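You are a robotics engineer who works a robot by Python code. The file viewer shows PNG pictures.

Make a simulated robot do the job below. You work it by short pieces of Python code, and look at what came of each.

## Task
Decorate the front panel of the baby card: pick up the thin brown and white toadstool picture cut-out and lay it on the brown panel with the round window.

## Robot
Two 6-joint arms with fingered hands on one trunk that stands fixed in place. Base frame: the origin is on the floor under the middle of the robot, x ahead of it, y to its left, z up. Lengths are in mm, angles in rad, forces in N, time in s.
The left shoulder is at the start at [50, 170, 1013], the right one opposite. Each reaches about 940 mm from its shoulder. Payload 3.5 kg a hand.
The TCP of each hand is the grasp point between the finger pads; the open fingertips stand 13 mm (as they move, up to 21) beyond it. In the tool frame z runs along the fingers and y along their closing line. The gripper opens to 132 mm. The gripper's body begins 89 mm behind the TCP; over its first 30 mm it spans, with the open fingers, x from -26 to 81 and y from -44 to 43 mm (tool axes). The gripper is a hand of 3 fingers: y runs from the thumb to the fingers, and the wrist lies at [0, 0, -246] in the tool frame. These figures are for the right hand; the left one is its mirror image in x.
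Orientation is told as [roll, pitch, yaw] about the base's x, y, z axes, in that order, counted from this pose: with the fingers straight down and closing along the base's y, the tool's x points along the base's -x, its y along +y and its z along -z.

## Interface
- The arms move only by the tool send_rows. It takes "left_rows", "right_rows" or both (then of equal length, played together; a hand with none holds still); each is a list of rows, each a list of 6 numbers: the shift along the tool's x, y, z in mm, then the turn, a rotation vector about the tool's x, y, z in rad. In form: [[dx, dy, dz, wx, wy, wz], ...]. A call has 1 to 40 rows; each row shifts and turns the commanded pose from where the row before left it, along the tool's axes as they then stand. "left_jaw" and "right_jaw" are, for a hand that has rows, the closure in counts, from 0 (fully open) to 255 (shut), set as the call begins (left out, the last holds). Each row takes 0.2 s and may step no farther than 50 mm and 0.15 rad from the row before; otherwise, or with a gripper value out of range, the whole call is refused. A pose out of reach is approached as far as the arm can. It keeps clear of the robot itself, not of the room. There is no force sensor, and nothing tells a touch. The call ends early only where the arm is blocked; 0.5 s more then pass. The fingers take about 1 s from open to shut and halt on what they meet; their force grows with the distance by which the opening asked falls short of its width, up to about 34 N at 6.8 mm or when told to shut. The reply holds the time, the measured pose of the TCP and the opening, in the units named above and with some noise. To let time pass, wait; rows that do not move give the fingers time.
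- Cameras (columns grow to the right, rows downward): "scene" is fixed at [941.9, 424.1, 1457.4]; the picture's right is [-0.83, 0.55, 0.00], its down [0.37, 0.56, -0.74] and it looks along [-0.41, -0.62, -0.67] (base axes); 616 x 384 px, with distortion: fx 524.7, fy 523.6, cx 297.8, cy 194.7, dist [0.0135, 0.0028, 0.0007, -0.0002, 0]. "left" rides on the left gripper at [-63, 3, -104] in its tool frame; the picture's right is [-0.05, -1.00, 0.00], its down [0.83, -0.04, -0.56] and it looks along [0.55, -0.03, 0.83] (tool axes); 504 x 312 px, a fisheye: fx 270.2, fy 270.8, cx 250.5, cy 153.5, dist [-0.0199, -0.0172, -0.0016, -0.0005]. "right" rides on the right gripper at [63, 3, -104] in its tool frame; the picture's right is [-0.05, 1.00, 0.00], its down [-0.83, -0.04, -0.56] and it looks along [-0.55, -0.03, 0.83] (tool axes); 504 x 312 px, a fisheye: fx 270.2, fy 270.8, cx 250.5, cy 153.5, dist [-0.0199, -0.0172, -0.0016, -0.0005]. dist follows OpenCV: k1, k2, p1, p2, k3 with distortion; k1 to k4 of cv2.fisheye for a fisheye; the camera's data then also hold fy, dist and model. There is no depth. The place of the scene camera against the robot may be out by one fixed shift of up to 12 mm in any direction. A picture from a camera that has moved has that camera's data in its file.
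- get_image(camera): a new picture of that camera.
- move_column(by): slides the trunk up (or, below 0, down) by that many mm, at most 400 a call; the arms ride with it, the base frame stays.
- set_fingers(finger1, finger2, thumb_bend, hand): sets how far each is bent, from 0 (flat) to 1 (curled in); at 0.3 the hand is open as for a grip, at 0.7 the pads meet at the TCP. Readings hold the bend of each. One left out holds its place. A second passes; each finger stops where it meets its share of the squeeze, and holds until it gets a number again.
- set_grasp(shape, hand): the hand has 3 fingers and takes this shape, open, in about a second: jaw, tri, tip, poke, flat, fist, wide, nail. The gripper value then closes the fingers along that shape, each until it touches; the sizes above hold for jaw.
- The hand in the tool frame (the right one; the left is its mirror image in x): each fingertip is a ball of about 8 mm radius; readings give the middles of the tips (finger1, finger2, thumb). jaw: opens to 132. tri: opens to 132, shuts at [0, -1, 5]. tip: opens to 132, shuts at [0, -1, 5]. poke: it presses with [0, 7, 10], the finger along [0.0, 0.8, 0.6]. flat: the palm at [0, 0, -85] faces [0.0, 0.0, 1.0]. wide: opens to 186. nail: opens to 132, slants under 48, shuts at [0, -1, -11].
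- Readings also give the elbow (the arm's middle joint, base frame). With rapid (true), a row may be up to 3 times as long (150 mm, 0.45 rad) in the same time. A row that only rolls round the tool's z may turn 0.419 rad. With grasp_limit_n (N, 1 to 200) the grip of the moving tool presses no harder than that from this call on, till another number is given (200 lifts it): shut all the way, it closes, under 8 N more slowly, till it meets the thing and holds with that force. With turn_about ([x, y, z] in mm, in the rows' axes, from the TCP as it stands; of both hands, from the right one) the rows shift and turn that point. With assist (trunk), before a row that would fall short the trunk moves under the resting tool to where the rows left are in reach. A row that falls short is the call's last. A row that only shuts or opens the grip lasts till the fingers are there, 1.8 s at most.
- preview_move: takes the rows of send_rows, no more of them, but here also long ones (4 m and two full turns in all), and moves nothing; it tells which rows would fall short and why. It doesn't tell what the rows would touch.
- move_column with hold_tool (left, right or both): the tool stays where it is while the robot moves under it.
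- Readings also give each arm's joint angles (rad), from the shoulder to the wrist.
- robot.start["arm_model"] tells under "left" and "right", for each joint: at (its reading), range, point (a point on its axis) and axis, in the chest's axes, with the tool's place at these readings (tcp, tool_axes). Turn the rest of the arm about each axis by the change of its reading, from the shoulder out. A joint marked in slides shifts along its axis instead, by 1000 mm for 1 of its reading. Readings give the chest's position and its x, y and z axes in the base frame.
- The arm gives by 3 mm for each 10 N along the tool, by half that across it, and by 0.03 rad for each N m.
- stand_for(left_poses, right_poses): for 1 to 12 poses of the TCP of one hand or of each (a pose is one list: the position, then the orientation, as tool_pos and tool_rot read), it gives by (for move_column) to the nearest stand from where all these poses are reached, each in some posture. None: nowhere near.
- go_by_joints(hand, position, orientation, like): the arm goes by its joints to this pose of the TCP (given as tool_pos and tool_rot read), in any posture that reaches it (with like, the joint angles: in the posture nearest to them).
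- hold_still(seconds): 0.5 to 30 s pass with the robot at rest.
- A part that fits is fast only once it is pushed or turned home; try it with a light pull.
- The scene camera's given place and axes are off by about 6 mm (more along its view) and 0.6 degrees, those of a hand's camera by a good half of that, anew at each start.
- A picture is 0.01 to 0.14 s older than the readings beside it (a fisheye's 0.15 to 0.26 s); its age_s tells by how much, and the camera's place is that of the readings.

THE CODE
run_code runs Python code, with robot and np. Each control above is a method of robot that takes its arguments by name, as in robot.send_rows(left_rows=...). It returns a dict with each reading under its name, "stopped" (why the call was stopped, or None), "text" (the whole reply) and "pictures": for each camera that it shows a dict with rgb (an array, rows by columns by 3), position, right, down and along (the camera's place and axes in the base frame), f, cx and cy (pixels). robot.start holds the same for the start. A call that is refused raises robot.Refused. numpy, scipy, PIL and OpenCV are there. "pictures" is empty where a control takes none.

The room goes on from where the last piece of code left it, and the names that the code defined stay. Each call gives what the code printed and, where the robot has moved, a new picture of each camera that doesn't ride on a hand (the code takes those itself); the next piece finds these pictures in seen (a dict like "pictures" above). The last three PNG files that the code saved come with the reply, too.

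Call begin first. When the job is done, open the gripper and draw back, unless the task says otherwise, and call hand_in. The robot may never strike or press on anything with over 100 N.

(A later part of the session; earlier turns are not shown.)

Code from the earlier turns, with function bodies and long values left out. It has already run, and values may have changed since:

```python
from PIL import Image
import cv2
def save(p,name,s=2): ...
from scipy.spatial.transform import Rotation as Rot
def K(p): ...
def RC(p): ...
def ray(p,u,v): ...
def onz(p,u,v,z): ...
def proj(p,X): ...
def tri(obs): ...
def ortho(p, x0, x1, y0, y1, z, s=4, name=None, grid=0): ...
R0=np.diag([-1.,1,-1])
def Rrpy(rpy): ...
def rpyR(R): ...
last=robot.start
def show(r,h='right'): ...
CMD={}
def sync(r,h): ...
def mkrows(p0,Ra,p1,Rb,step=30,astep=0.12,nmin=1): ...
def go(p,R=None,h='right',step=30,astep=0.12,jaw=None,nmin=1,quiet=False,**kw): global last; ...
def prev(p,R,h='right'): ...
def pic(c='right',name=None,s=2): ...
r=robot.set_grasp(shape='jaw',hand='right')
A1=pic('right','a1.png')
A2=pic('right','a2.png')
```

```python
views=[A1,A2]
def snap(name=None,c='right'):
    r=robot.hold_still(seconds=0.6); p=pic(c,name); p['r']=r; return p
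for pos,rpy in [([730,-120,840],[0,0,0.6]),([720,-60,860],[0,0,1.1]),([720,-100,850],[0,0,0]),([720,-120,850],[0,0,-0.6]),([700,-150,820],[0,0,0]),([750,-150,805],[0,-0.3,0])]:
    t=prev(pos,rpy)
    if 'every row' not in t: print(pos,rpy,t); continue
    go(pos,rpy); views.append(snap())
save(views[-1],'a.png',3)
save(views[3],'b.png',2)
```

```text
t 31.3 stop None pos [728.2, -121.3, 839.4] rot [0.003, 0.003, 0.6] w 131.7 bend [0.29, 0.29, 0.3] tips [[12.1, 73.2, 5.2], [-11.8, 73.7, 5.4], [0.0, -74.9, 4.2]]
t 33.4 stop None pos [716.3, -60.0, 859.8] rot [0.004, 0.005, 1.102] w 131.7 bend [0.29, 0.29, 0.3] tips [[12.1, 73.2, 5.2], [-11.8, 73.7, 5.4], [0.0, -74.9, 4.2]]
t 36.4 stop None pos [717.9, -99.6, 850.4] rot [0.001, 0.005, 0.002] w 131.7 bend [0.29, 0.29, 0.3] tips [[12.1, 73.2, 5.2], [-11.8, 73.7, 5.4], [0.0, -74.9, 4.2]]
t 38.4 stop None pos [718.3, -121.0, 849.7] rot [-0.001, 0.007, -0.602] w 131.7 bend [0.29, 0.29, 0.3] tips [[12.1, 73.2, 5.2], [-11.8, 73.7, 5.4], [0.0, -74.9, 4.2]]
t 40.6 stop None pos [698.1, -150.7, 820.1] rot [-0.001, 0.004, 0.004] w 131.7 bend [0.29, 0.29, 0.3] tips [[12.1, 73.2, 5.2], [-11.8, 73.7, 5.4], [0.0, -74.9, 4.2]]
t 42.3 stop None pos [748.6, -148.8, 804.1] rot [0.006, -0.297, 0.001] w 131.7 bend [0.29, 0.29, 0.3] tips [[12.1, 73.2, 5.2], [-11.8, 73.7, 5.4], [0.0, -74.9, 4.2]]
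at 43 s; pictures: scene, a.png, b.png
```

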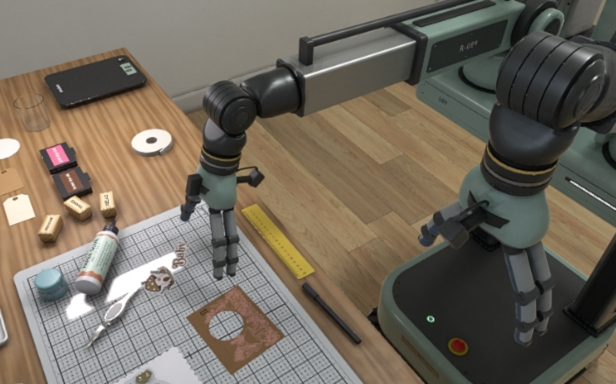

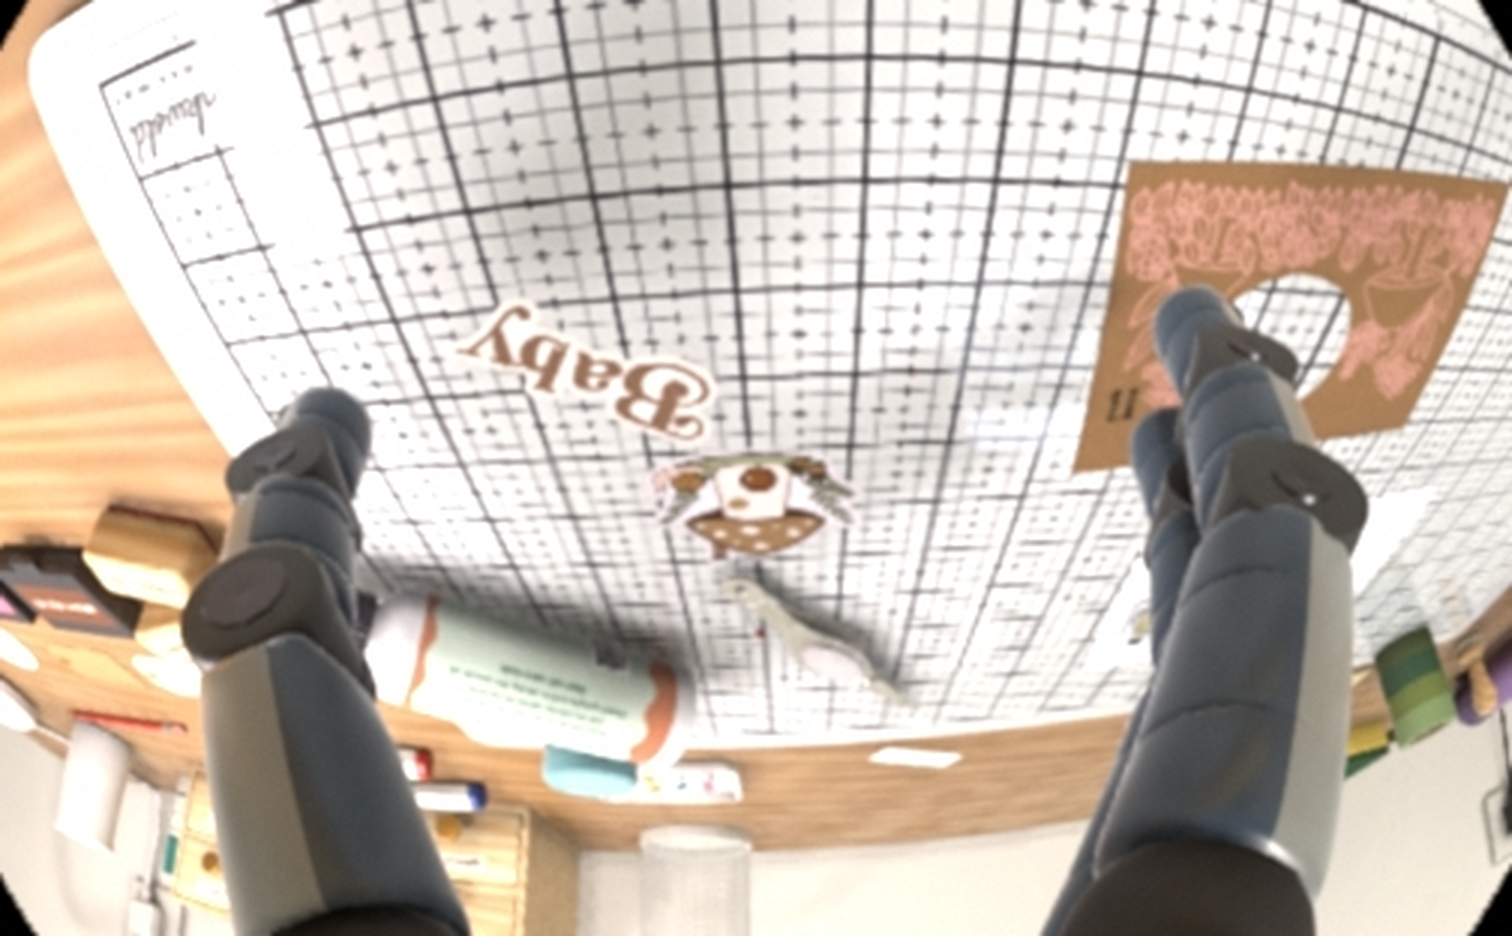

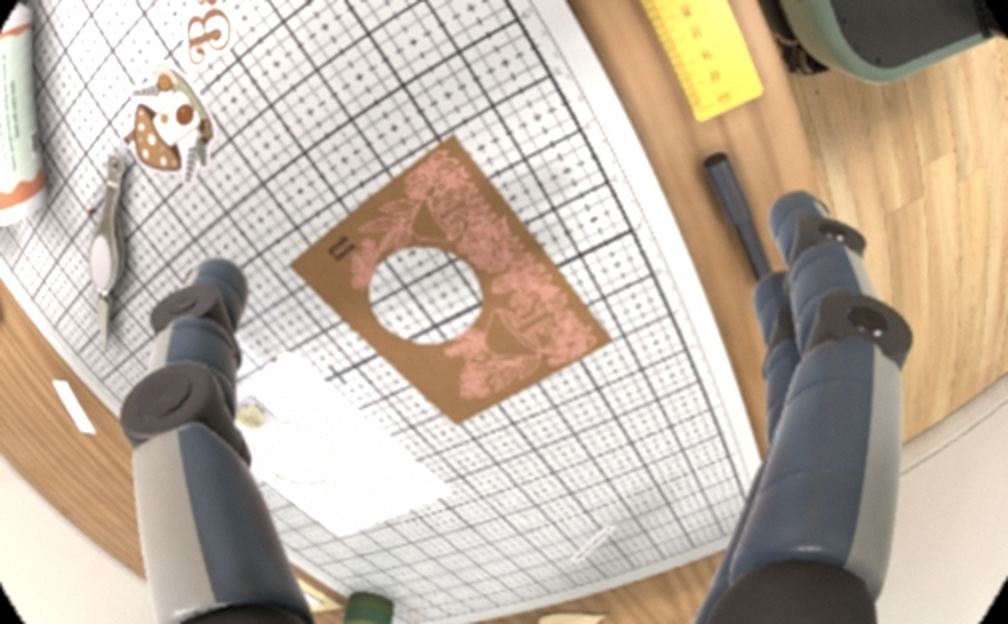

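```python
from scipy.optimize import least_squares
from scipy.ndimage import gaussian_filter, gaussian_filter1d
def corr(p,cp):
    q=dict(p);R=RC(p);U,_,Vt=np.linalg.svd(R);R=U@Vt
    q['position']=np.array(p['position'])+R@cp[:3]
    R=R@Rot.from_rotvec(cp[3:6]).as_matrix()
    q['right'],q['down'],q['along']=R.T
    return q
def detect(p,z,gx,gy,g,win=6):
    s=3;x0,x1,y0,y1=660,930,-310,150
    im=ortho(p,x0,x1,y0,y1,z,s).astype(float)
    gr=im.mean(2);sat=im.max(2)-im.min(2)
    d=gaussian_filter(gr,5)-gaussian_filter(gr,1.2)
    H=gaussian_filter1d(d,14,axis=1);V=gaussian_filter1d(d,14,axis=0)
    out=[]
    for i in range(-4,5):
        for j in range(-5,12):
            x=gx+g*i;y=gy+g*j
            r=int(round((x1-x)*s));c=int(round((y1-y)*s));w=win*s
            if r-40<0 or c-40<0 or r+40>=gr.shape[0] or c+40>=gr.shape[1]:continue
            pa=gr[r-30:r+30,c-30:c+30]
            if np.percentile(pa,25)<130 or np.percentile(sat[r-30:r+30,c-30:c+30],90)>30: continue
            h=H[r-w:r+w+1,c];v=V[r,c-w:c+w+1]
            a=h.argmax();b=v.argmax()
            if a in(0,2*w) or b in (0,2*w) or h[a]<22 or v[b]<22: continue
            da=0.5*(h[a-1]-h[a+1])/(h[a-1]-2*h[a]+h[a+1]);db=0.5*(v[b-1]-v[b+1])/(v[b-1]-2*v[b]+v[b+1])
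            X=np.array([x1-(r-w+a+da)/s,y1-(c-w+b+db)/s,z])
            uv=proj(p,X)[0]
            if 5<uv[0]<499 and 5<uv[1]<307: out.append((i,j,uv[0],uv[1]))
    return np.array(out)
def fit(views,D,x0):
    def res(x):
        o=[]
        for p,d in zip(views,D):
            if len(d)==0: continue
            q=corr(p,x[:6]);c,s=np.cos(x[9]),np.sin(x[9])
            X=np.c_[x[6]+x[10]*(c*d[:,0]-s*d[:,1]),x[7]+x[10]*(s*d[:,0]+c*d[:,1]),np.full(len(d),x[8])]
            o.append((proj(q,X)-d[:,2:]).ravel())
        o.append(x[:3]/3);o.append(x[3:6]/0.006)
        return np.concatenate(o)
    f=least_squares(res,x0,loss='soft_l1',x_scale=[1,1,1,.005,.005,.005,1,1,1,.005,.1]);return f
xc=np.array([0,0,0,0,0,0,808,-154,757,0,25.2])
for it in range(3):
    D=[detect(corr(p,xc[:6]),xc[8],xc[6],xc[7],xc[10],6 if it==0 else 3) for p in views]
    f=fit(views,D,xc);xc=f.x
    print([len(d) for d in D],np.round(xc,4),np.median(abs(f.fun)),np.std(f.fun))
```

```text
[34, 29, 32, 30, 34, 28, 32, 33] [ 1.424500e+00  1.368200e+00 -2.005100e+00 -2.600000e-03 -5.100000e-03
  1.500000e-03  8.115878e+02 -1.531167e+02  7.571642e+02 -1.800000e-03
  2.549900e+01] 0.33205114693359405 0.6071112602096304
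[34, 32, 32, 29, 33, 27, 31, 36] [ 1.415200e+00  1.135000e+00 -1.886500e+00 -3.300000e-03 -5.300000e-03
  1.700000e-03  8.115543e+02 -1.531758e+02  7.570582e+02 -2.200000e-03
  2.549600e+01] 0.34247059890425646 0.6106756351626313
[34, 32, 32, 29, 33, 27, 31, 36] [ 1.414300e+00  1.133400e+00 -1.885700e+00 -3.300000e-03 -5.300000e-03
  1.700000e-03  8.115551e+02 -1.531767e+02  7.570558e+02 -2.200000e-03
  2.549620e+01] 0.34278585482006463 0.6106895607435218
at 43 s; pictures: none, as the robot has not moved
```

```python
cp=xc[:6];ZM=757.3
def C(p): return corr(p,cp)
ims=[ortho(C(views[i]),795,875,-195,-115,ZM,s=6,grid=10) for i in [0,1,2,3,5,7]]
Image.fromarray(np.vstack([np.hstack(ims[:3]),np.hstack(ims[3:])])).save('a.png')
ortho(C(views[3]),660,880,-220,80,ZM,s=4,grid=20,name='b.png');
```

```text
at 43 s; pictures: a.png, b.png
```

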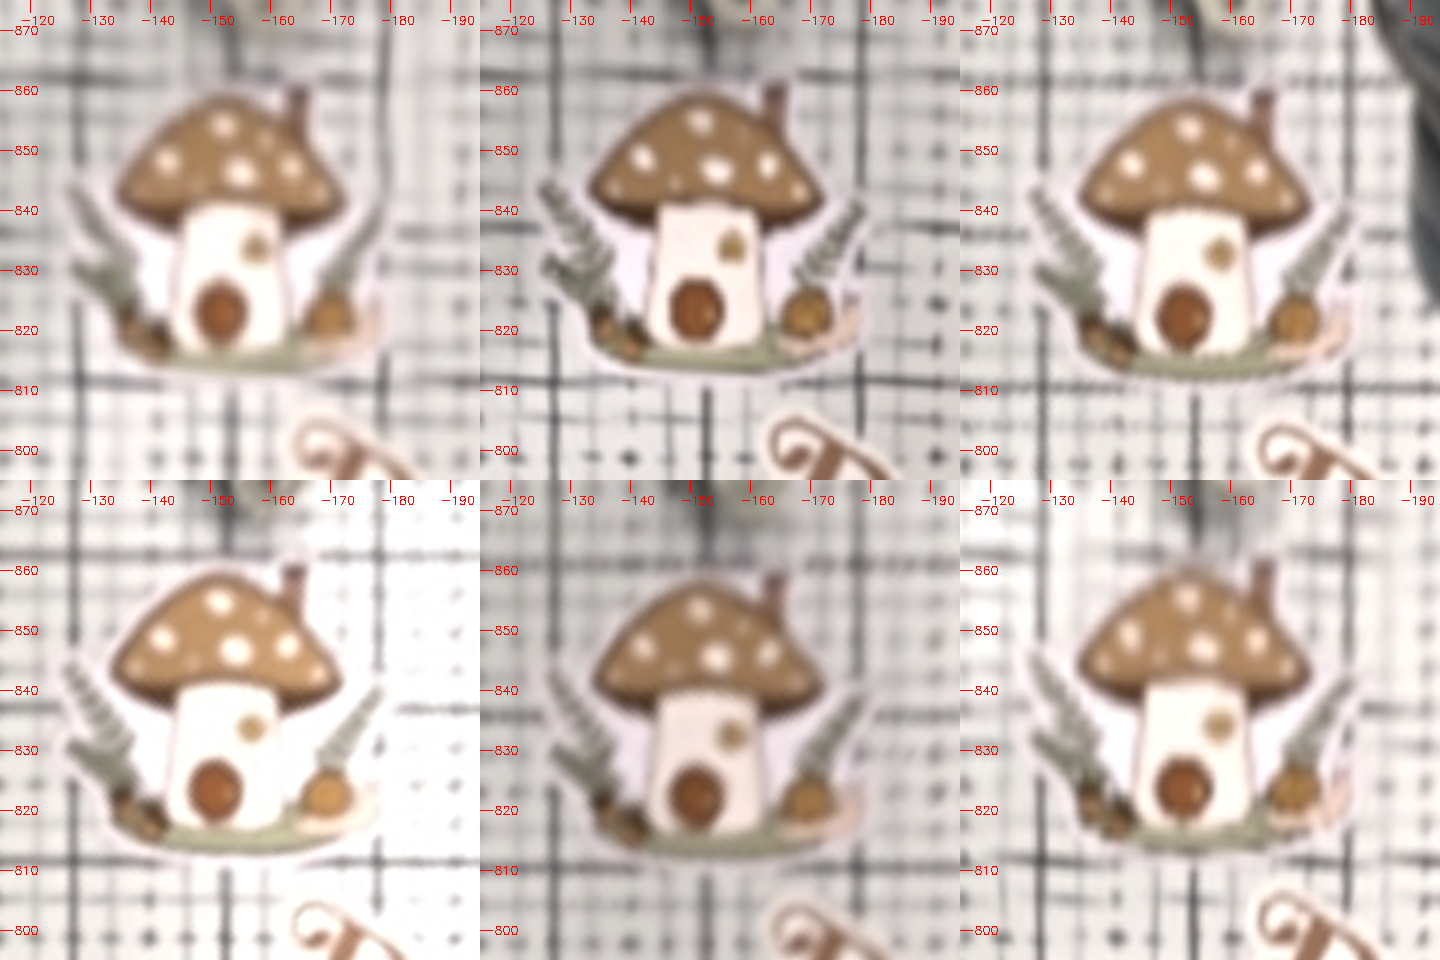

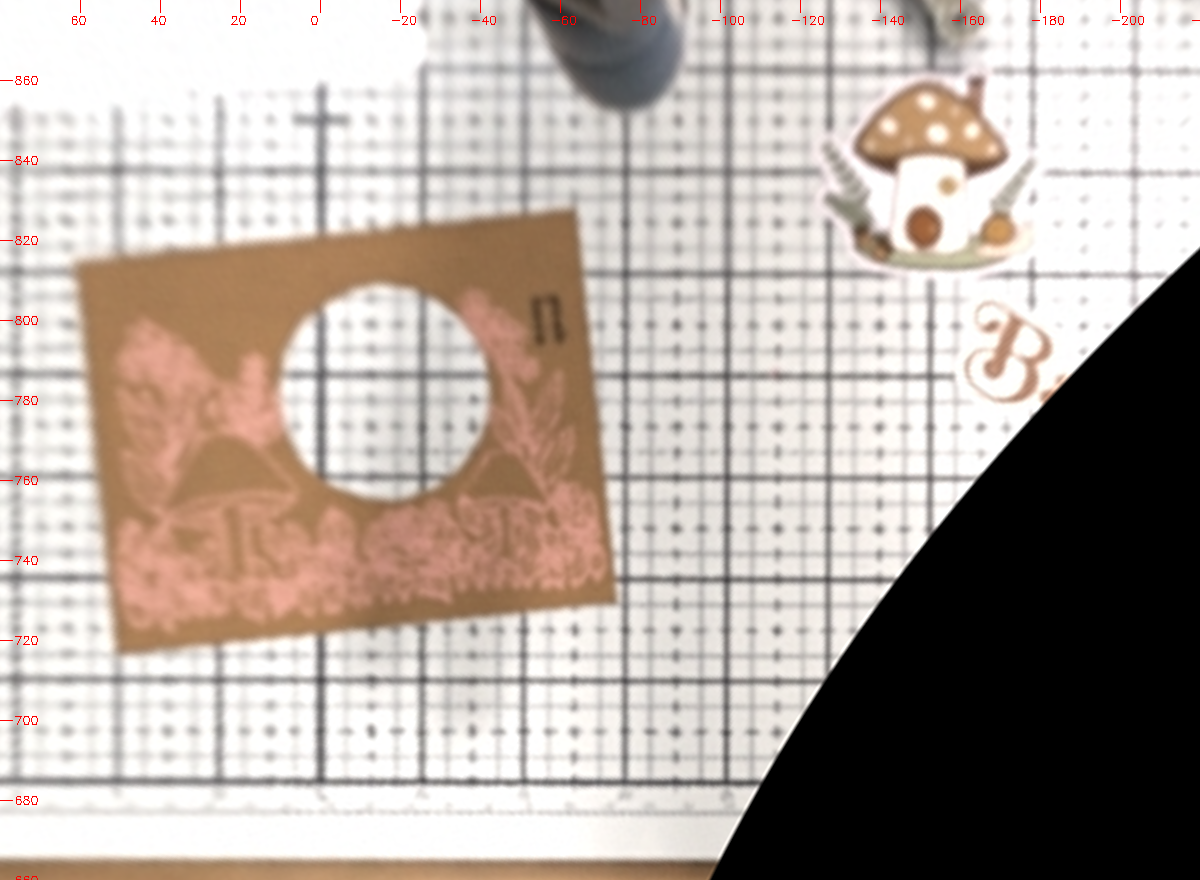

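```python
RL=Rot.from_euler('x',-0.6).as_matrix()@Rrpy([0,0,1.57])
print(prev([640,-80,930],[0,0,1.57]))
print(prev([640,60,900],RL,'left'))
go([700,-150,900],[0,0,0])
go([640,-100,930],[0,0,1.57])
r=robot.set_grasp(shape='nail',hand='right')
go([640,-100,930],jaw=160,nmin=3)
```

```text
every row is in reach
right fingertips at the last pose, as now bent (base frame): [[564.0, -93.0, 926.0], [564.0, -69.0, 926.0], [713.0, -81.0, 926.0]]
left hand would fall short: row 11, 12 (row 11: joint 6 at its end (1 is at the shoulder); short by 5.0 mm and 0.035 rad; another posture of the arm reaches the last pose; with assist the robot looks for a place from which the rows are in reach)
left fingertips at the last pose, as now bent (base frame): [[566.0, 67.0, 890.0], [566.0, 47.0, 903.0], [715.0, 57.0, 898.0]]
t 44.3 stop None pos [698.7, -150.5, 900.2] rot [0.003, 0.005, 0.002] w 131.7 bend [0.29, 0.29, 0.3] tips [[12.1, 73.2, 5.2], [-11.8, 73.7, 5.4], [0.0, -74.9, 4.2]]
t 47.8 stop None pos [638.9, -99.6, 928.6] rot [-0.001, 0.006, 1.555] w 131.7 bend [0.29, 0.29, 0.3] tips [[12.1, 73.2, 5.2], [-11.8, 73.7, 5.4], [0.0, -74.9, 4.2]]
t 51.2 stop None pos [638.9, -99.6, 928.6] rot [-0.001, 0.006, 1.553] w 49.1 bend [0.58, 0.58, 0.42] tips [[12.0, 31.2, -10.3], [-11.9, 31.7, -10.4], [-0.3, -32.9, -11.2]]
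at 51 s; pictures: scene
```

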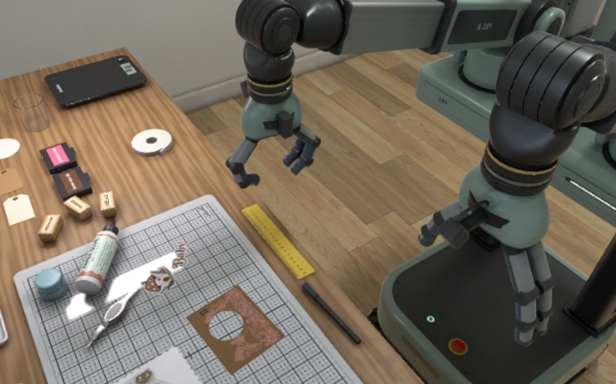

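```python
psi=1.0
RL=Rrpy([0,0.6,psi])
u=np.array([np.cos(psi),np.sin(psi),0])
PR=np.array([620,-20,930.])
print(RL.round(2))
print(prev(PR+u*50+[0,0,-35],RL,'left'))
print(prev(PR+u*120+[0,0,-35],RL,'left'))
print(prev(PR,[0,0,psi]))
```

```text
[[-0.45 -0.84 -0.31]
 [-0.69  0.54 -0.48]
 [ 0.56  0.   -0.83]]
left hand would fall short: row 2, 3, 4 (row 2: joint 5 at its end (1 is at the shoulder); short by 18.0 mm and 0.087 rad; another posture of the arm reaches the last pose; with assist the robot looks for a place from which the rows are in reach)
left fingertips at the last pose, as now bent (base frame): [[588.0, 68.0, 885.0], [578.0, 51.0, 898.0], [708.0, -21.0, 893.0]]
left hand would fall short: row 2, 3, 4 (row 2: joint 5 at its end (1 is at the shoulder); short by 7.0 mm and 0.052 rad; no clear posture reaches the last pose from here; it does with the tool turned by [-0.227, -0.367, 0.297] rad about the base axes; with assist the robot looks for a place from which the rows are in reach)
left fingertips at the last pose, as now bent (base frame): [[626.0, 126.0, 885.0], [616.0, 110.0, 898.0], [747.0, 38.0, 893.0]]
every row is in reach
right fingertips at the last pose, as now bent (base frame): [[585.0, -14.0, 940.0], [597.0, 7.0, 940.0], [646.0, -38.0, 941.0]]
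at 51 s; pictures: scene
```

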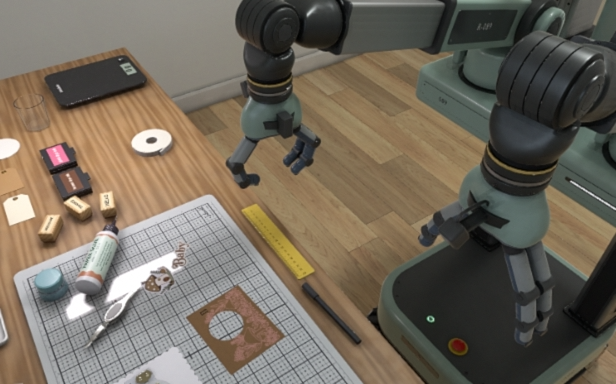

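```python
r=robot.move_column(by=100);sync(r,'left');sync(r,'right');show(r);show(r,'left')
psi=1.25
RL=Rrpy([0,0.5,psi])
u=np.array([np.cos(psi),np.sin(psi),0])
PR=np.array([600,-50,930.])
print(prev(PR+u*50+[0,0,-35],RL,'left'))
print(prev(PR+u*120+[0,0,-35],RL,'left'))
print(prev(PR,[0,0,psi]))
```

```text
t 52.9 stop None pos [638.6, -99.2, 1028.1] rot [0.0, 0.006, 1.553] w 49.1 bend [0.58, 0.58, 0.42] tips [[12.0, 31.2, -10.3], [-11.9, 31.7, -10.4], [-0.3, -32.9, -11.2]]
t 52.9 stop None pos [581.4, 233.7, 1092.9] rot [0.002, 0.001, 0.002] w 132.0 bend [0.3, 0.3, 0.3] tips [[-11.9, 74.2, 5.1], [12.4, 74.7, 4.8], [-0.6, -74.6, 4.0]]
every row is in reach
left fingertips at the last pose, as now bent (base frame): [[548.0, 29.0, 888.0], [542.0, 9.0, 899.0], [687.0, -28.0, 894.0]]
every row is in reach
left fingertips at the last pose, as now bent (base frame): [[571.0, 96.0, 888.0], [564.0, 76.0, 899.0], [709.0, 39.0, 895.0]]
every row is in reach
right fingertips at the last pose, as now bent (base frame): [[565.0, -52.0, 941.0], [573.0, -29.0, 941.0], [631.0, -61.0, 942.0]]
at 53 s; pictures: scene
```

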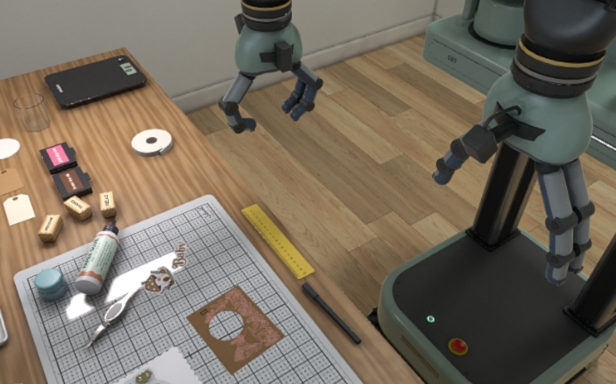

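```python
go(PR,[0,0,psi])
go(PR+u*150+[0,0,-20],RL,'left')
go(PR+u*45+[0,0,-25],RL,'left',step=20)
p=snap('a.png','left');save(p,'a.png',3)
```

```text
t 54.5 stop None pos [600.9, -49.7, 931.1] rot [0.005, -0.005, 1.254] w 49.1 bend [0.58, 0.58, 0.42] tips [[12.0, 31.2, -10.3], [-11.9, 31.7, -10.4], [-0.3, -32.9, -11.2]]
t 58.1 stop None pos [648.1, 93.5, 912.1] rot [-0.002, 0.501, 1.245] w 132.0 bend [0.3, 0.3, 0.3] tips [[-11.9, 74.2, 5.1], [12.4, 74.7, 4.8], [-0.6, -74.6, 4.0]]
t 60.0 stop None pos [614.2, -7.9, 908.4] rot [-0.001, 0.501, 1.245] w 132.0 bend [0.3, 0.3, 0.3] tips [[-11.9, 74.2, 5.1], [12.4, 74.7, 4.8], [-0.6, -74.6, 4.0]]
at 61 s; pictures: scene, a.png
```

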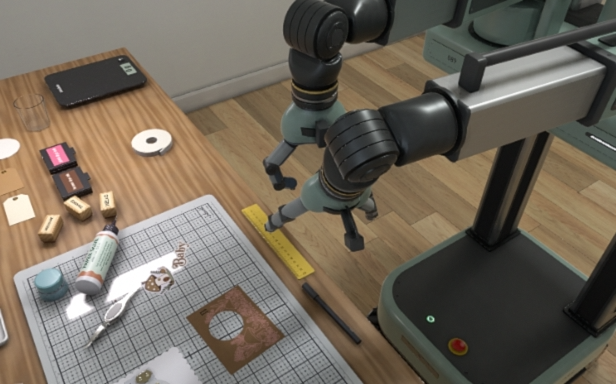

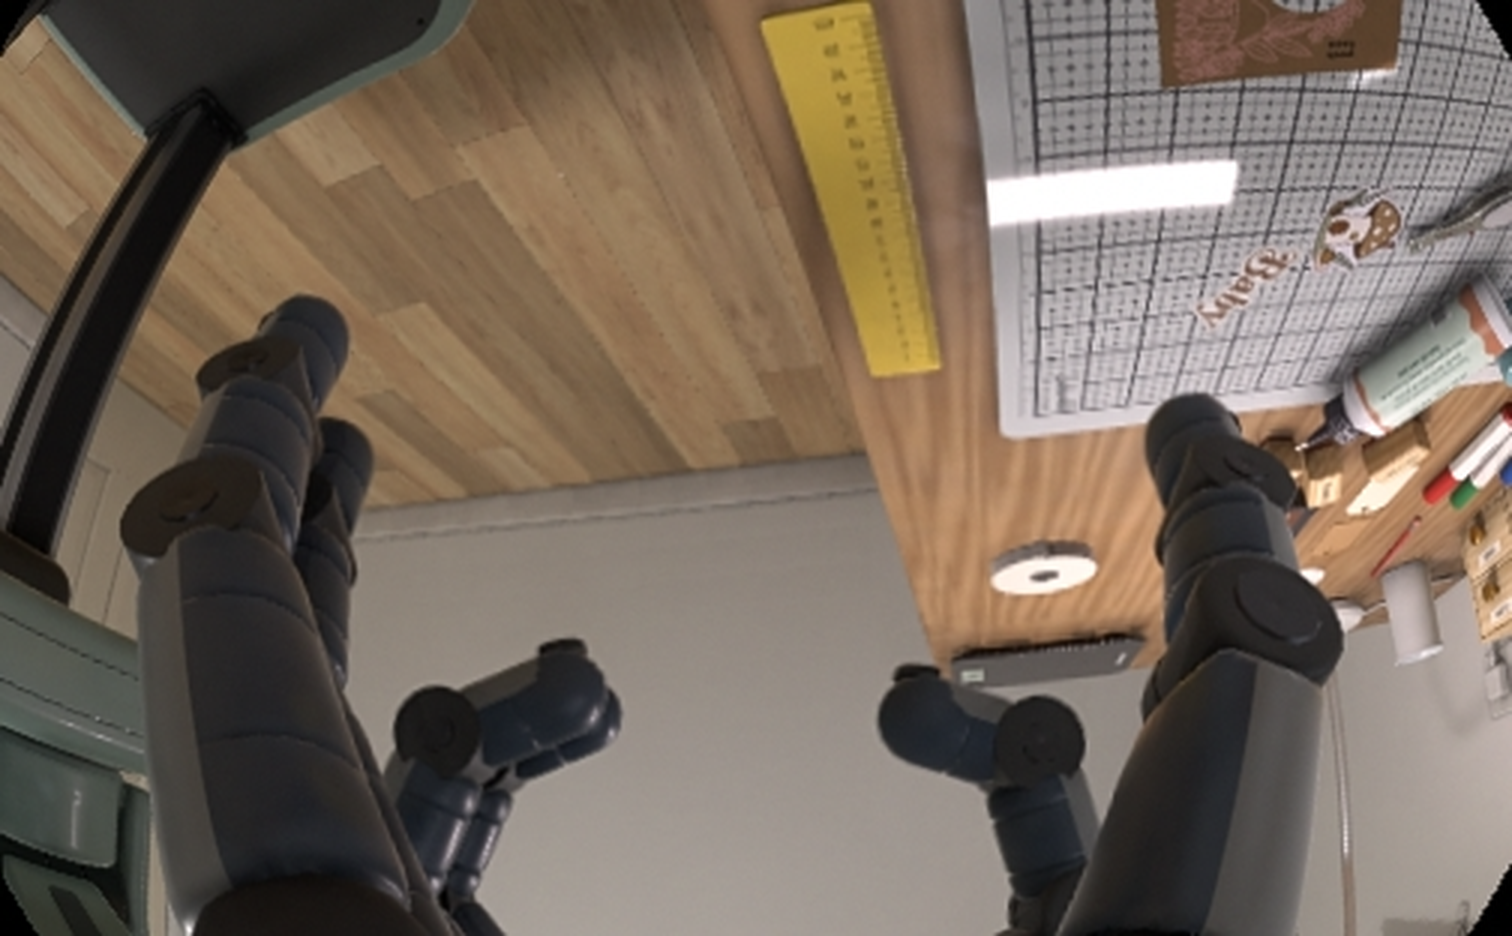

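```python
def plane(p,O,ex,ey,a0,a1,b0,b1,s,grid=10,gain=1):
    A,B=np.meshgrid(np.arange(a0,a1,1/s),np.arange(b0,b1,1/s))
    X=O+A.reshape(-1,1)*ex+B.reshape(-1,1)*ey
    uv=proj(p,X).astype(np.float32)
    im=cv2.remap(np.array(p['rgb']).astype(np.uint8),uv[:,0].reshape(A.shape),uv[:,1].reshape(A.shape),cv2.INTER_CUBIC)
    im=(255*(im/255.)**(1/gain)).astype(np.uint8)
    for a in np.arange(np.ceil(a0/grid)*grid,a1,grid):
        c=int((a-a0)*s);cv2.line(im,(c,im.shape[0]-10),(c,im.shape[0]),(255,0,0),1);cv2.putText(im,str(int(a)),(c-10,im.shape[0]-14),0,0.4,(255,0,0),1)
    for b in np.arange(np.ceil(b0/grid)*grid,b1,grid):
        r=int((b-b0)*s);cv2.line(im,(0,r),(12,r),(255,0,0),1);cv2.putText(im,str(int(b)),(14,r+4),0,0.4,(255,0,0),1)
    return im
ims=[];NP={}
for j in [130,145,152,160,175,200]:
    robot.send_rows(right_rows=[[0]*6]*4,right_jaw=j)
    p=snap(None,'left');r=p['r'];NP[j]=p
    print(j,r['right_grip_width'],r['right_fingertips'])
    Rr=Rrpy(r['right_tool_rot']);O=np.array(r['right_tool_pos'])
    im=plane(p,O-0*Rr[:,0],Rr[:,1],Rr[:,2],-60,60,-35,20,6.5,gain=1.8)
    cv2.putText(im,str(j),(360,20),0,0.7,(255,0,0),2)
    ims.append(im)
Image.fromarray(np.vstack([np.hstack(ims[i:i+2]) for i in (0,2,4)])).save('a.png')
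```

```text
130 64.3 [[11.5, 40.6, 0.2], [-11.8, 40.0, 0.6], [-0.3, -41.9, 0.1]]
145 55.4 [[11.9, 35.8, -4.7], [-11.8, 36.1, -4.5], [-0.3, -37.7, -7.1]]
152 53.0 [[11.9, 34.1, -7.6], [-12.1, 33.5, -8.0], [0.0, -36.1, -8.9]]
160 49.2 [[12.0, 32.4, -10.0], [-11.9, 32.6, -9.8], [0.2, -33.4, -10.6]]
175 40.0 [[13.0, 28.1, -11.1], [-12.2, 29.3, -10.8], [0.3, -30.8, -11.8]]
200 27.4 [[11.9, 21.4, -11.1], [-12.4, 22.4, -11.2], [0.5, -22.1, -12.7]]
at 72 s; pictures: scene, a.png
```

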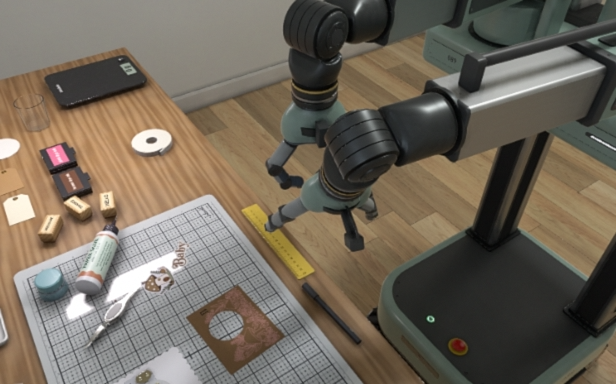

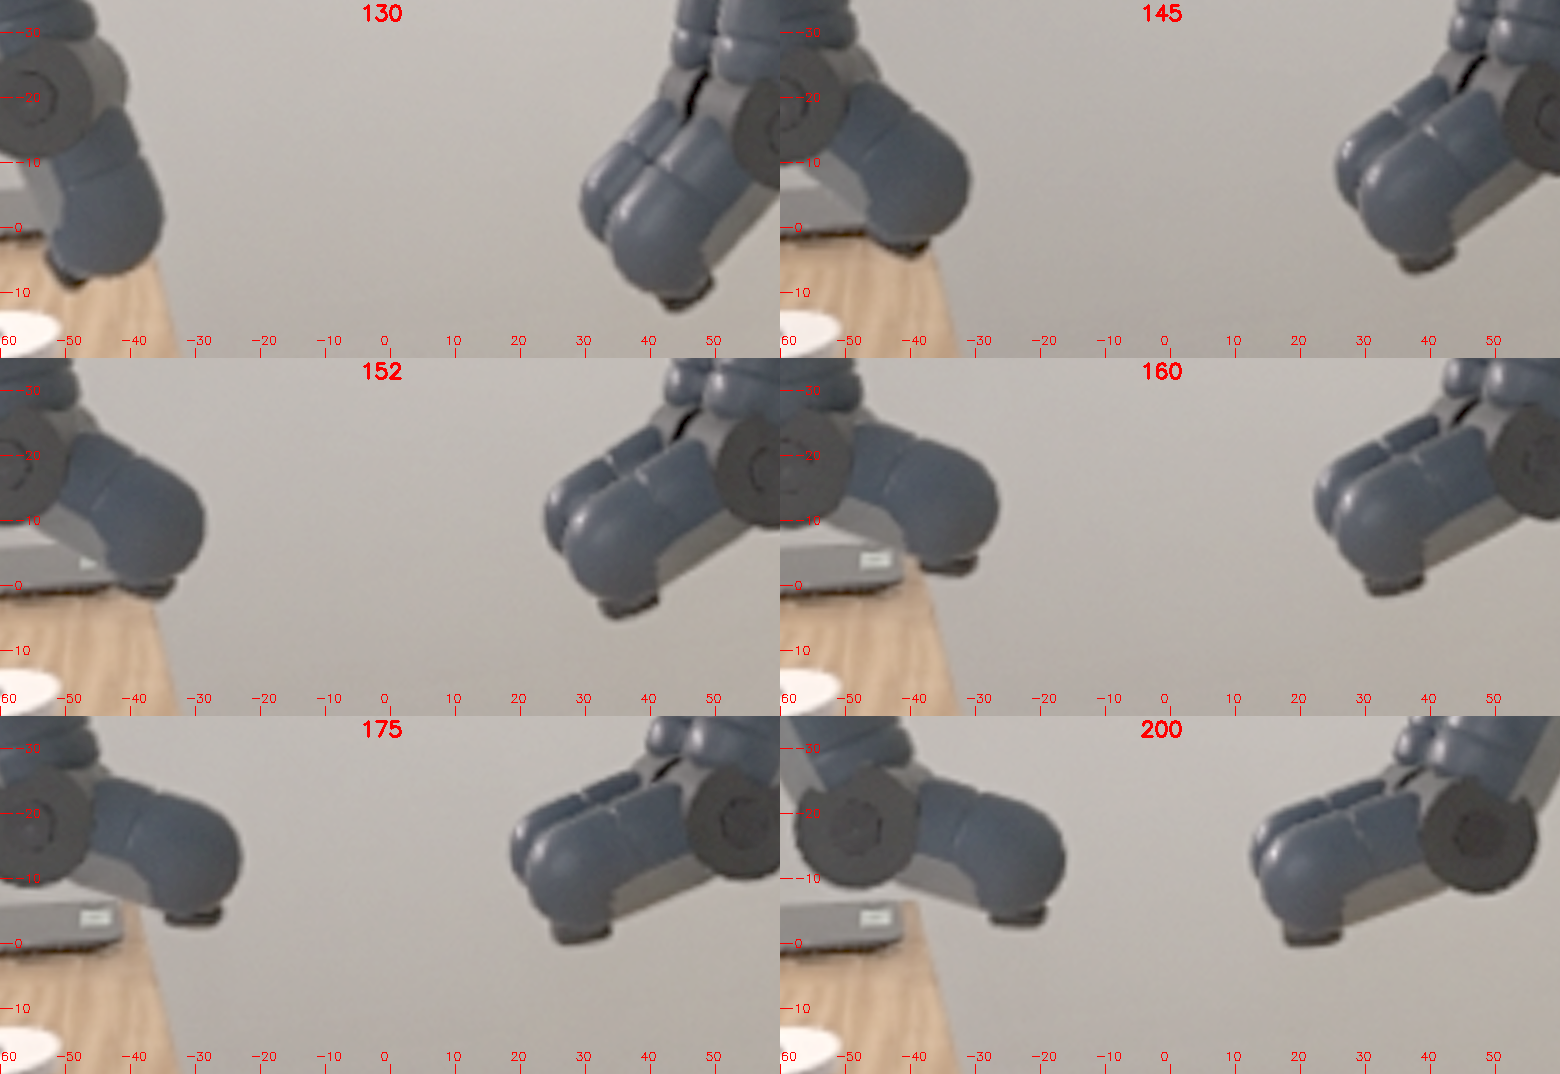

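```python
r=robot.set_grasp(shape='jaw',hand='right')
ims=[]
for f,t in [(0.3,1.0),(0.45,1.0),(0.4,0.85),(0.55,0.0)]:
    r=robot.set_fingers(finger1=f,finger2=f,thumb_bend=t,hand='right')
    p=snap(None,'left');r=p['r']
    print(f,t,r['right_bend'],r['right_fingertips'])
    Rr=Rrpy(r['right_tool_rot']);O=np.array(r['right_tool_pos'])
    ims.append(plane(p,O,Rr[:,1],Rr[:,2],-100,100,-55,25,4,gain=1.8))
Image.fromarray(np.vstack([np.hstack(ims[i:i+2]) for i in (0,2)])).save('a.png')
```

```text
0.3 1.0 [0.3, 0.3, 1.0] [[12.3, 74.6, 5.7], [-11.7, 74.5, 4.5], [0.2, 27.8, -35.7]]
0.45 1.0 [0.45, 0.45, 1.0] [[12.3, 49.8, 5.0], [-12.0, 49.6, 4.7], [-0.1, 27.4, -38.5]]
0.4 0.85 [0.4, 0.4, 0.88] [[12.3, 56.9, 6.0], [-11.3, 57.1, 5.6], [0.1, 16.8, -18.1]]
0.55 0.0 [0.55, 0.55, 0.3] [[12.4, 32.8, 4.9], [-11.3, 32.6, 5.6], [-0.4, -97.5, -8.9]]
at 81 s; pictures: scene, a.png
```

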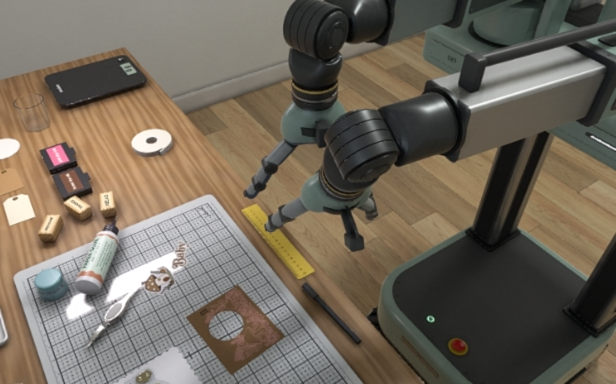

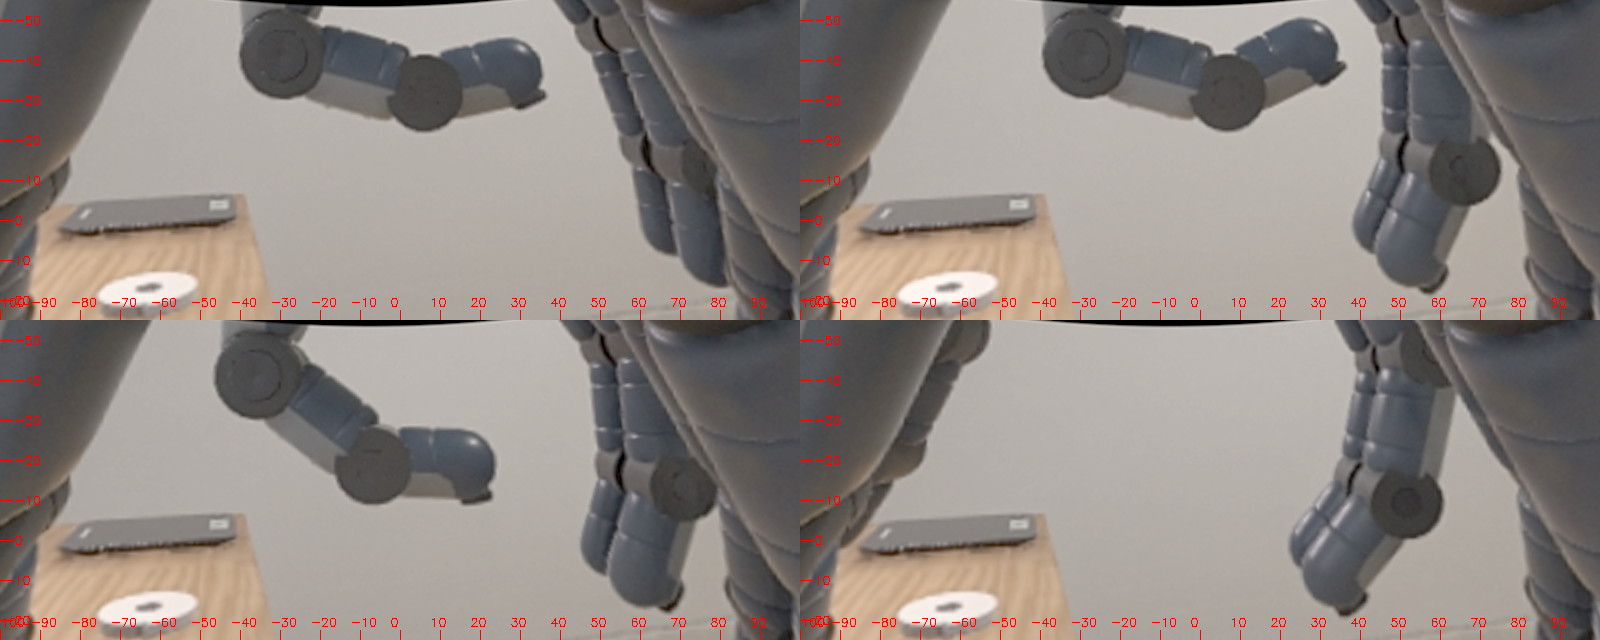

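```python
go(PR+u*160+[0,0,0],RL,'left',quiet=True)
go([560,300,1060],[0,0,0],'left')
go([620,-150,1030],[0,0,0],quiet=True)
r=robot.move_column(by=-100);sync(r,'left');sync(r,'right');show(r)
r=robot.set_fingers(finger1=0.3,finger2=0.3,thumb_bend=1.0,hand='right');show(r)
def Rslide(yaw,tilt=0.22): return Rrpy([0,0,yaw])@Rot.from_euler('x',-tilt).as_matrix()
Rs=Rslide(-np.pi/2);print(Rs.round(2))
TIP=np.array([0,74.5,5.0])
def tips(r,h='right'):
    return np.array(r[h+'_tool_pos'])+np.array(r[h+'_fingertips'])@Rrpy(r[h+'_tool_rot']).T
print(prev(np.array([760,-115,800])-Rs@TIP,Rs))
print(prev(np.array([835,-152,765])-Rs@TIP,Rs))
```

```text
t 85.7 stop None pos [559.9, 300.7, 1062.3] rot [0.003, -0.002, -0.003] w 132.0 bend [0.3, 0.3, 0.3] tips [[-11.9, 74.2, 5.1], [12.4, 74.7, 4.8], [-0.6, -74.6, 4.0]]
t 90.1 stop None pos [620.2, -149.7, 932.6] rot [0.006, -0.002, 0.012] w 117.8 bend [0.55, 0.55, 0.31] tips [[12.4, 32.8, 4.9], [-11.3, 32.6, 5.6], [0.1, -97.8, -11.1]]
t 91.4 stop None pos [619.8, -150.2, 930.2] rot [0.006, -0.002, 0.012] w 46.0 bend [0.31, 0.31, 0.88] tips [[13.1, 72.5, 5.5], [-12.6, 73.2, 6.4], [0.1, 21.3, -23.0]]
[[-0.    0.98  0.22]
 [ 1.    0.    0.  ]
 [ 0.    0.22 -0.98]]
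every row is in reach
right fingertips at the last pose, as now bent (base frame): [[758.0, -105.0, 796.0], [758.0, -129.0, 796.0], [701.0, -117.0, 814.0]]
every row is in reach
right fingertips at the last pose, as now bent (base frame): [[832.0, -143.0, 761.0], [832.0, -167.0, 761.0], [775.0, -155.0, 779.0]]
at 91 s; pictures: scene
```

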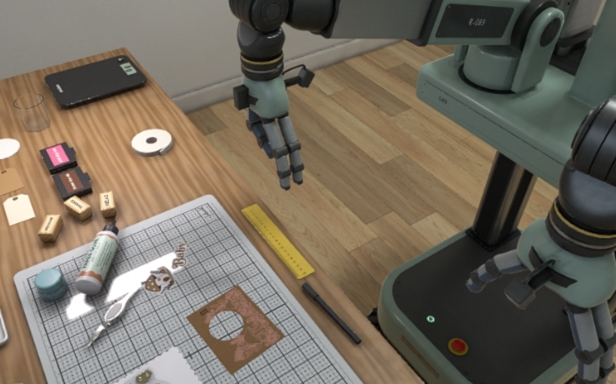

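```python
def meas(h='right',n=3):
    ps=[];rs=[];ts=[]
    for i in range(n):
        r=robot.hold_still(seconds=0.5);ps.append(r[h+'_tool_pos']);rs.append(Rrpy(r[h+'_tool_rot']));ts.append(r[h+'_fingertips'])
    return np.mean(ps,0),Rot.from_matrix(np.array(rs)).mean().as_matrix(),np.mean(ts,0),r
def resync(h='right'):
    p,R,t,r=meas(h);CMD[h]=(p,R);return p,R,t
def goc(p,R=None,h='right',**k):
    if R is None:R=CMD[h][1]
    go(p,R,h,quiet=True,**k);resync(h);go(p,R,h,quiet=True)
    pm,Rm,t,r=meas(h);print('at',pm.round(1),rpyR(Rm).round(3),'tips',(pm+t@Rm.T).round(1).tolist(),'w',r[h+'_grip_width'])
resync()
goc(np.array([770,-115,830])-Rs@TIP,Rs)
r=robot.set_fingers(finger1=0.3,finger2=0.3,thumb_bend=1.0,hand='right');show(r)
goc(np.array([770,-115,775])-Rs@TIP,Rs,step=15)
p=snap('a.png')
```

```text
at [ 697.6 -115.5  818.1] [ 0.224 -0.005 -1.575] tips [[770.7, -103.7, 830.2], [770.5, -127.5, 829.3], [716.8, -114.7, 859.6]] w 48.1
t 100.7 stop None pos [697.6, -115.5, 818.1] rot [0.224, -0.005, -1.575] w 48.1 bend [0.3, 0.3, 1.0] tips [[12.0, 73.9, 4.3], [-11.8, 73.6, 5.3], [0.6, 27.9, -36.2]]
at [ 695.2 -115.   764.1] [ 0.214  0.    -1.568] tips [[768.3, -102.8, 775.6], [768.3, -126.6, 774.6], [714.8, -114.3, 805.4]] w 48.1
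at 106 s; pictures: scene, a.png
```

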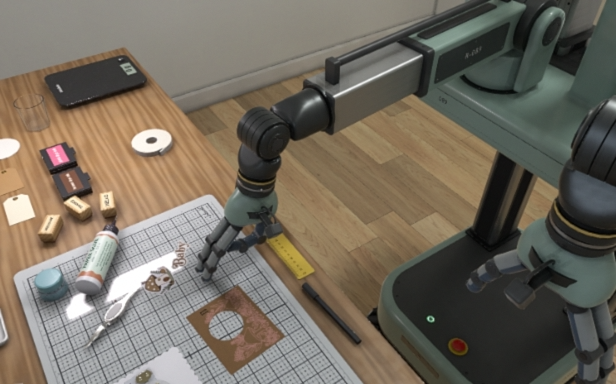

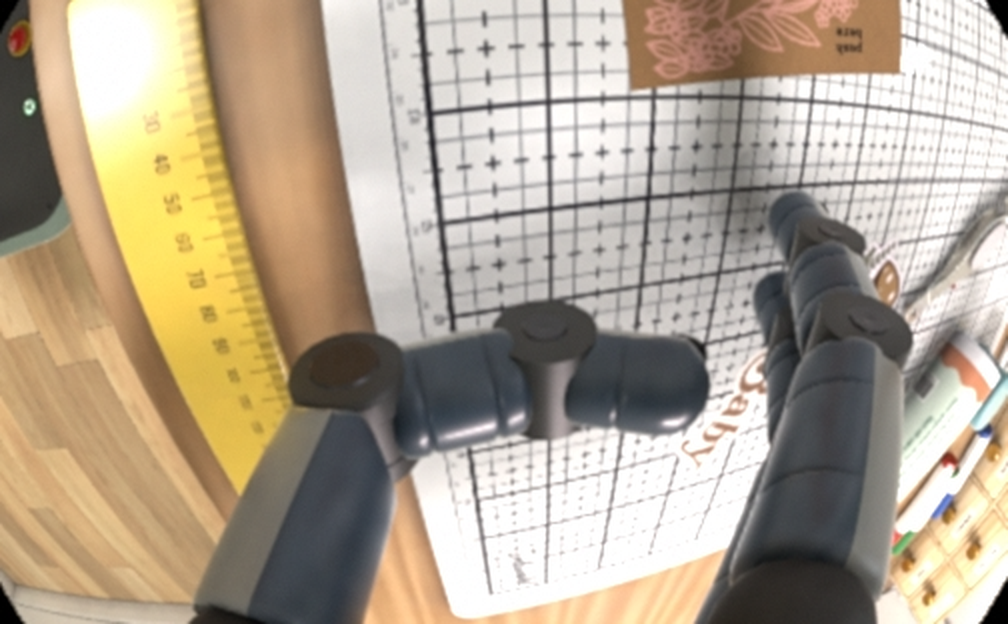

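```python
def stepz(z,h='right',n=2):
    p,R=CMD[h];p=p.copy();p[2]=z
    go(p,R,h,quiet=True,step=4)
    pm,Rm,t,r=meas(h,n)
    print('cmd %.1f'%z,'meas',pm.round(1),'dz %.1f'%(pm[2]-z),rpyR(Rm).round(3),'tipz',(pm+t@Rm.T)[:,2].round(1),'t',t.round(1).tolist(),r[h+'_bend'])
    return pm,Rm,t
z0=CMD['right'][0][2]
for d in [4,6,8,9,10,11,12]:
    pm,Rm,t=stepz(z0-d)
    if pm[2]-(z0-d)>2: break
```

```text
cmd 759.6 meas [ 694.8 -113.9  759.3] dz -0.3 [ 0.214  0.    -1.568] tipz [770.8 769.8 800.6] t [[12.0, 73.9, 4.3], [-11.8, 73.6, 5.3], [0.6, 27.9, -36.2]] [0.3, 0.3, 1.0]
cmd 757.6 meas [ 694.7 -114.4  757.9] dz 0.3 [ 0.214  0.    -1.568] tipz [769.4 768.4 799.2] t [[12.0, 73.9, 4.3], [-11.8, 73.6, 5.3], [0.6, 27.9, -36.2]] [0.3, 0.3, 1.0]
cmd 755.6 meas [ 694.9 -114.7  755.9] dz 0.3 [ 0.214  0.    -1.568] tipz [767.4 766.4 797.2] t [[12.0, 73.9, 4.3], [-11.8, 73.6, 5.3], [0.6, 27.9, -36.2]] [0.3, 0.3, 1.0]
cmd 754.6 meas [ 696.9 -114.2  754.1] dz -0.5 [ 0.214  0.    -1.568] tipz [765.6 764.6 795.4] t [[12.0, 73.9, 4.3], [-11.8, 73.6, 5.3], [0.6, 27.9, -36.2]] [0.3, 0.3, 1.0]
cmd 753.6 meas [ 694.1 -114.5  752.9] dz -0.7 [ 0.214  0.    -1.568] tipz [764.4 763.4 794.2] t [[12.0, 73.9, 4.3], [-11.8, 73.6, 5.3], [0.6, 27.9, -36.2]] [0.3, 0.3, 1.0]
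cmd 752.6 meas [ 694.7 -114.7  752.4] dz -0.2 [ 0.215  0.    -1.568] tipz [764.  762.9 793.7] t [[12.0, 73.9, 4.3], [-11.8, 73.6, 5.3], [0.6, 27.9, -36.2]] [0.3, 0.3, 1.0]
cmd 751.6 meas [ 695.4 -114.1  752.2] dz 0.6 [ 2.180e-01  1.000e-03 -1.568e+00] tipz [764.  762.9 793.6] t [[12.0, 73.9, 4.3], [-11.8, 73.6, 5.3], [0.6, 27.9, -36.2]] [0.3, 0.3, 1.0]
at 117 s; pictures: scene
```

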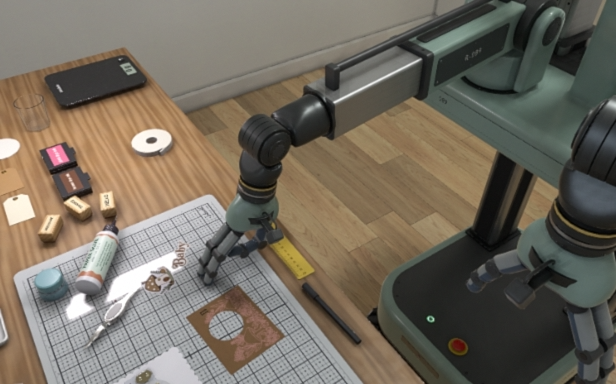

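```python
for d in [13,14,15]:
    pm,Rm,t=stepz(z0-d,n=1)
    if pm[2]-(z0-d)>2.5: break
p=snap('a.png')
for d in [12,10,8,0]:
    pm,Rm,t=stepz(z0-d,n=1)
```

```text
cmd 750.6 meas [ 695.9 -115.   750.9] dz 0.3 [ 0.223  0.    -1.567] tipz [762.5 764.4 792.4] t [[11.7, 74.6, 5.0], [-12.1, 74.6, 3.1], [0.6, 27.9, -36.2]] [0.3, 0.3, 1.0]
cmd 749.6 meas [ 695.9 -115.1  748.5] dz -1.1 [ 2.180e-01  1.000e-03 -1.568e+00] tipz [764.7 761.  789.9] t [[12.8, 79.7, 1.1], [-11.6, 75.4, 3.9], [0.6, 27.9, -36.2]] [0.25, 0.3, 1.0]
cmd 748.6 meas [ 696.1 -114.4  749.9] dz 1.3 [ 0.223  0.    -1.57 ] tipz [761.6 761.1 791.4] t [[11.6, 75.6, 5.1], [-11.8, 75.0, 5.5], [0.6, 27.9, -36.2]] [0.3, 0.29, 1.0]
cmd 751.6 meas [ 694.6 -114.3  752. ] dz 0.4 [ 2.190e-01 -1.000e-03 -1.568e+00] tipz [763.5 763.  793.6] t [[11.9, 74.0, 4.7], [-11.5, 72.2, 4.8], [-0.7, 27.9, -36.4]] [0.3, 0.31, 1.0]
cmd 753.6 meas [ 695.7 -114.7  753.2] dz -0.4 [ 2.140e-01  1.000e-03 -1.566e+00] tipz [764.5 763.9 794.7] t [[12.2, 74.2, 4.6], [-11.8, 74.6, 5.3], [-0.7, 27.9, -36.4]] [0.3, 0.3, 1.0]
cmd 755.6 meas [ 694.8 -114.3  755.3] dz -0.3 [ 2.140e-01  1.000e-03 -1.566e+00] tipz [766.6 766.  796.8] t [[12.2, 74.2, 4.6], [-11.8, 74.6, 5.3], [-0.7, 27.9, -36.4]] [0.3, 0.3, 1.0]
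cmd 763.6 meas [ 696.4 -114.7  763.1] dz -0.5 [ 2.140e-01  1.000e-03 -1.566e+00] tipz [774.4 773.8 804.6] t [[12.2, 74.2, 4.6], [-11.8, 74.6, 5.3], [-0.7, 27.9, -36.4]] [0.3, 0.3, 1.0]
at 127 s; pictures: scene, a.png
```

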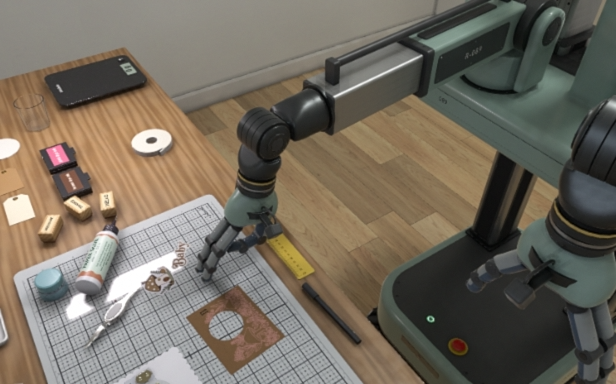

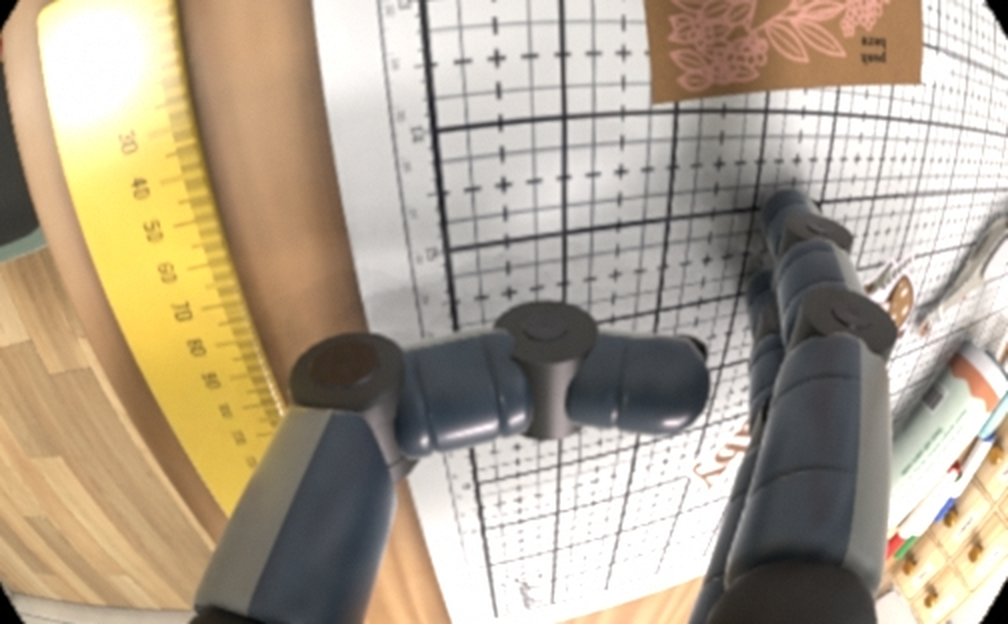

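```python
go(np.array([770,-115,790])-Rs@TIP,Rs,quiet=True)
go(np.array([835,-152.5,790])-Rs@TIP,Rs,quiet=True,step=20)
goc(np.array([835,-152.5,770])-Rs@TIP,Rs,step=8)
p=snap('a.png')
ortho(C(p),770,890,-210,-90,756.5,s=7,grid=10,name='b.png');
```

```text
at [ 759.6 -153.5  759.6] [ 0.221 -0.006 -1.568] tips [[833.0, -141.0, 771.3], [833.6, -165.0, 770.9], [778.8, -153.9, 801.2]] w 48.0
at 134 s; pictures: scene, a.png, b.png
```

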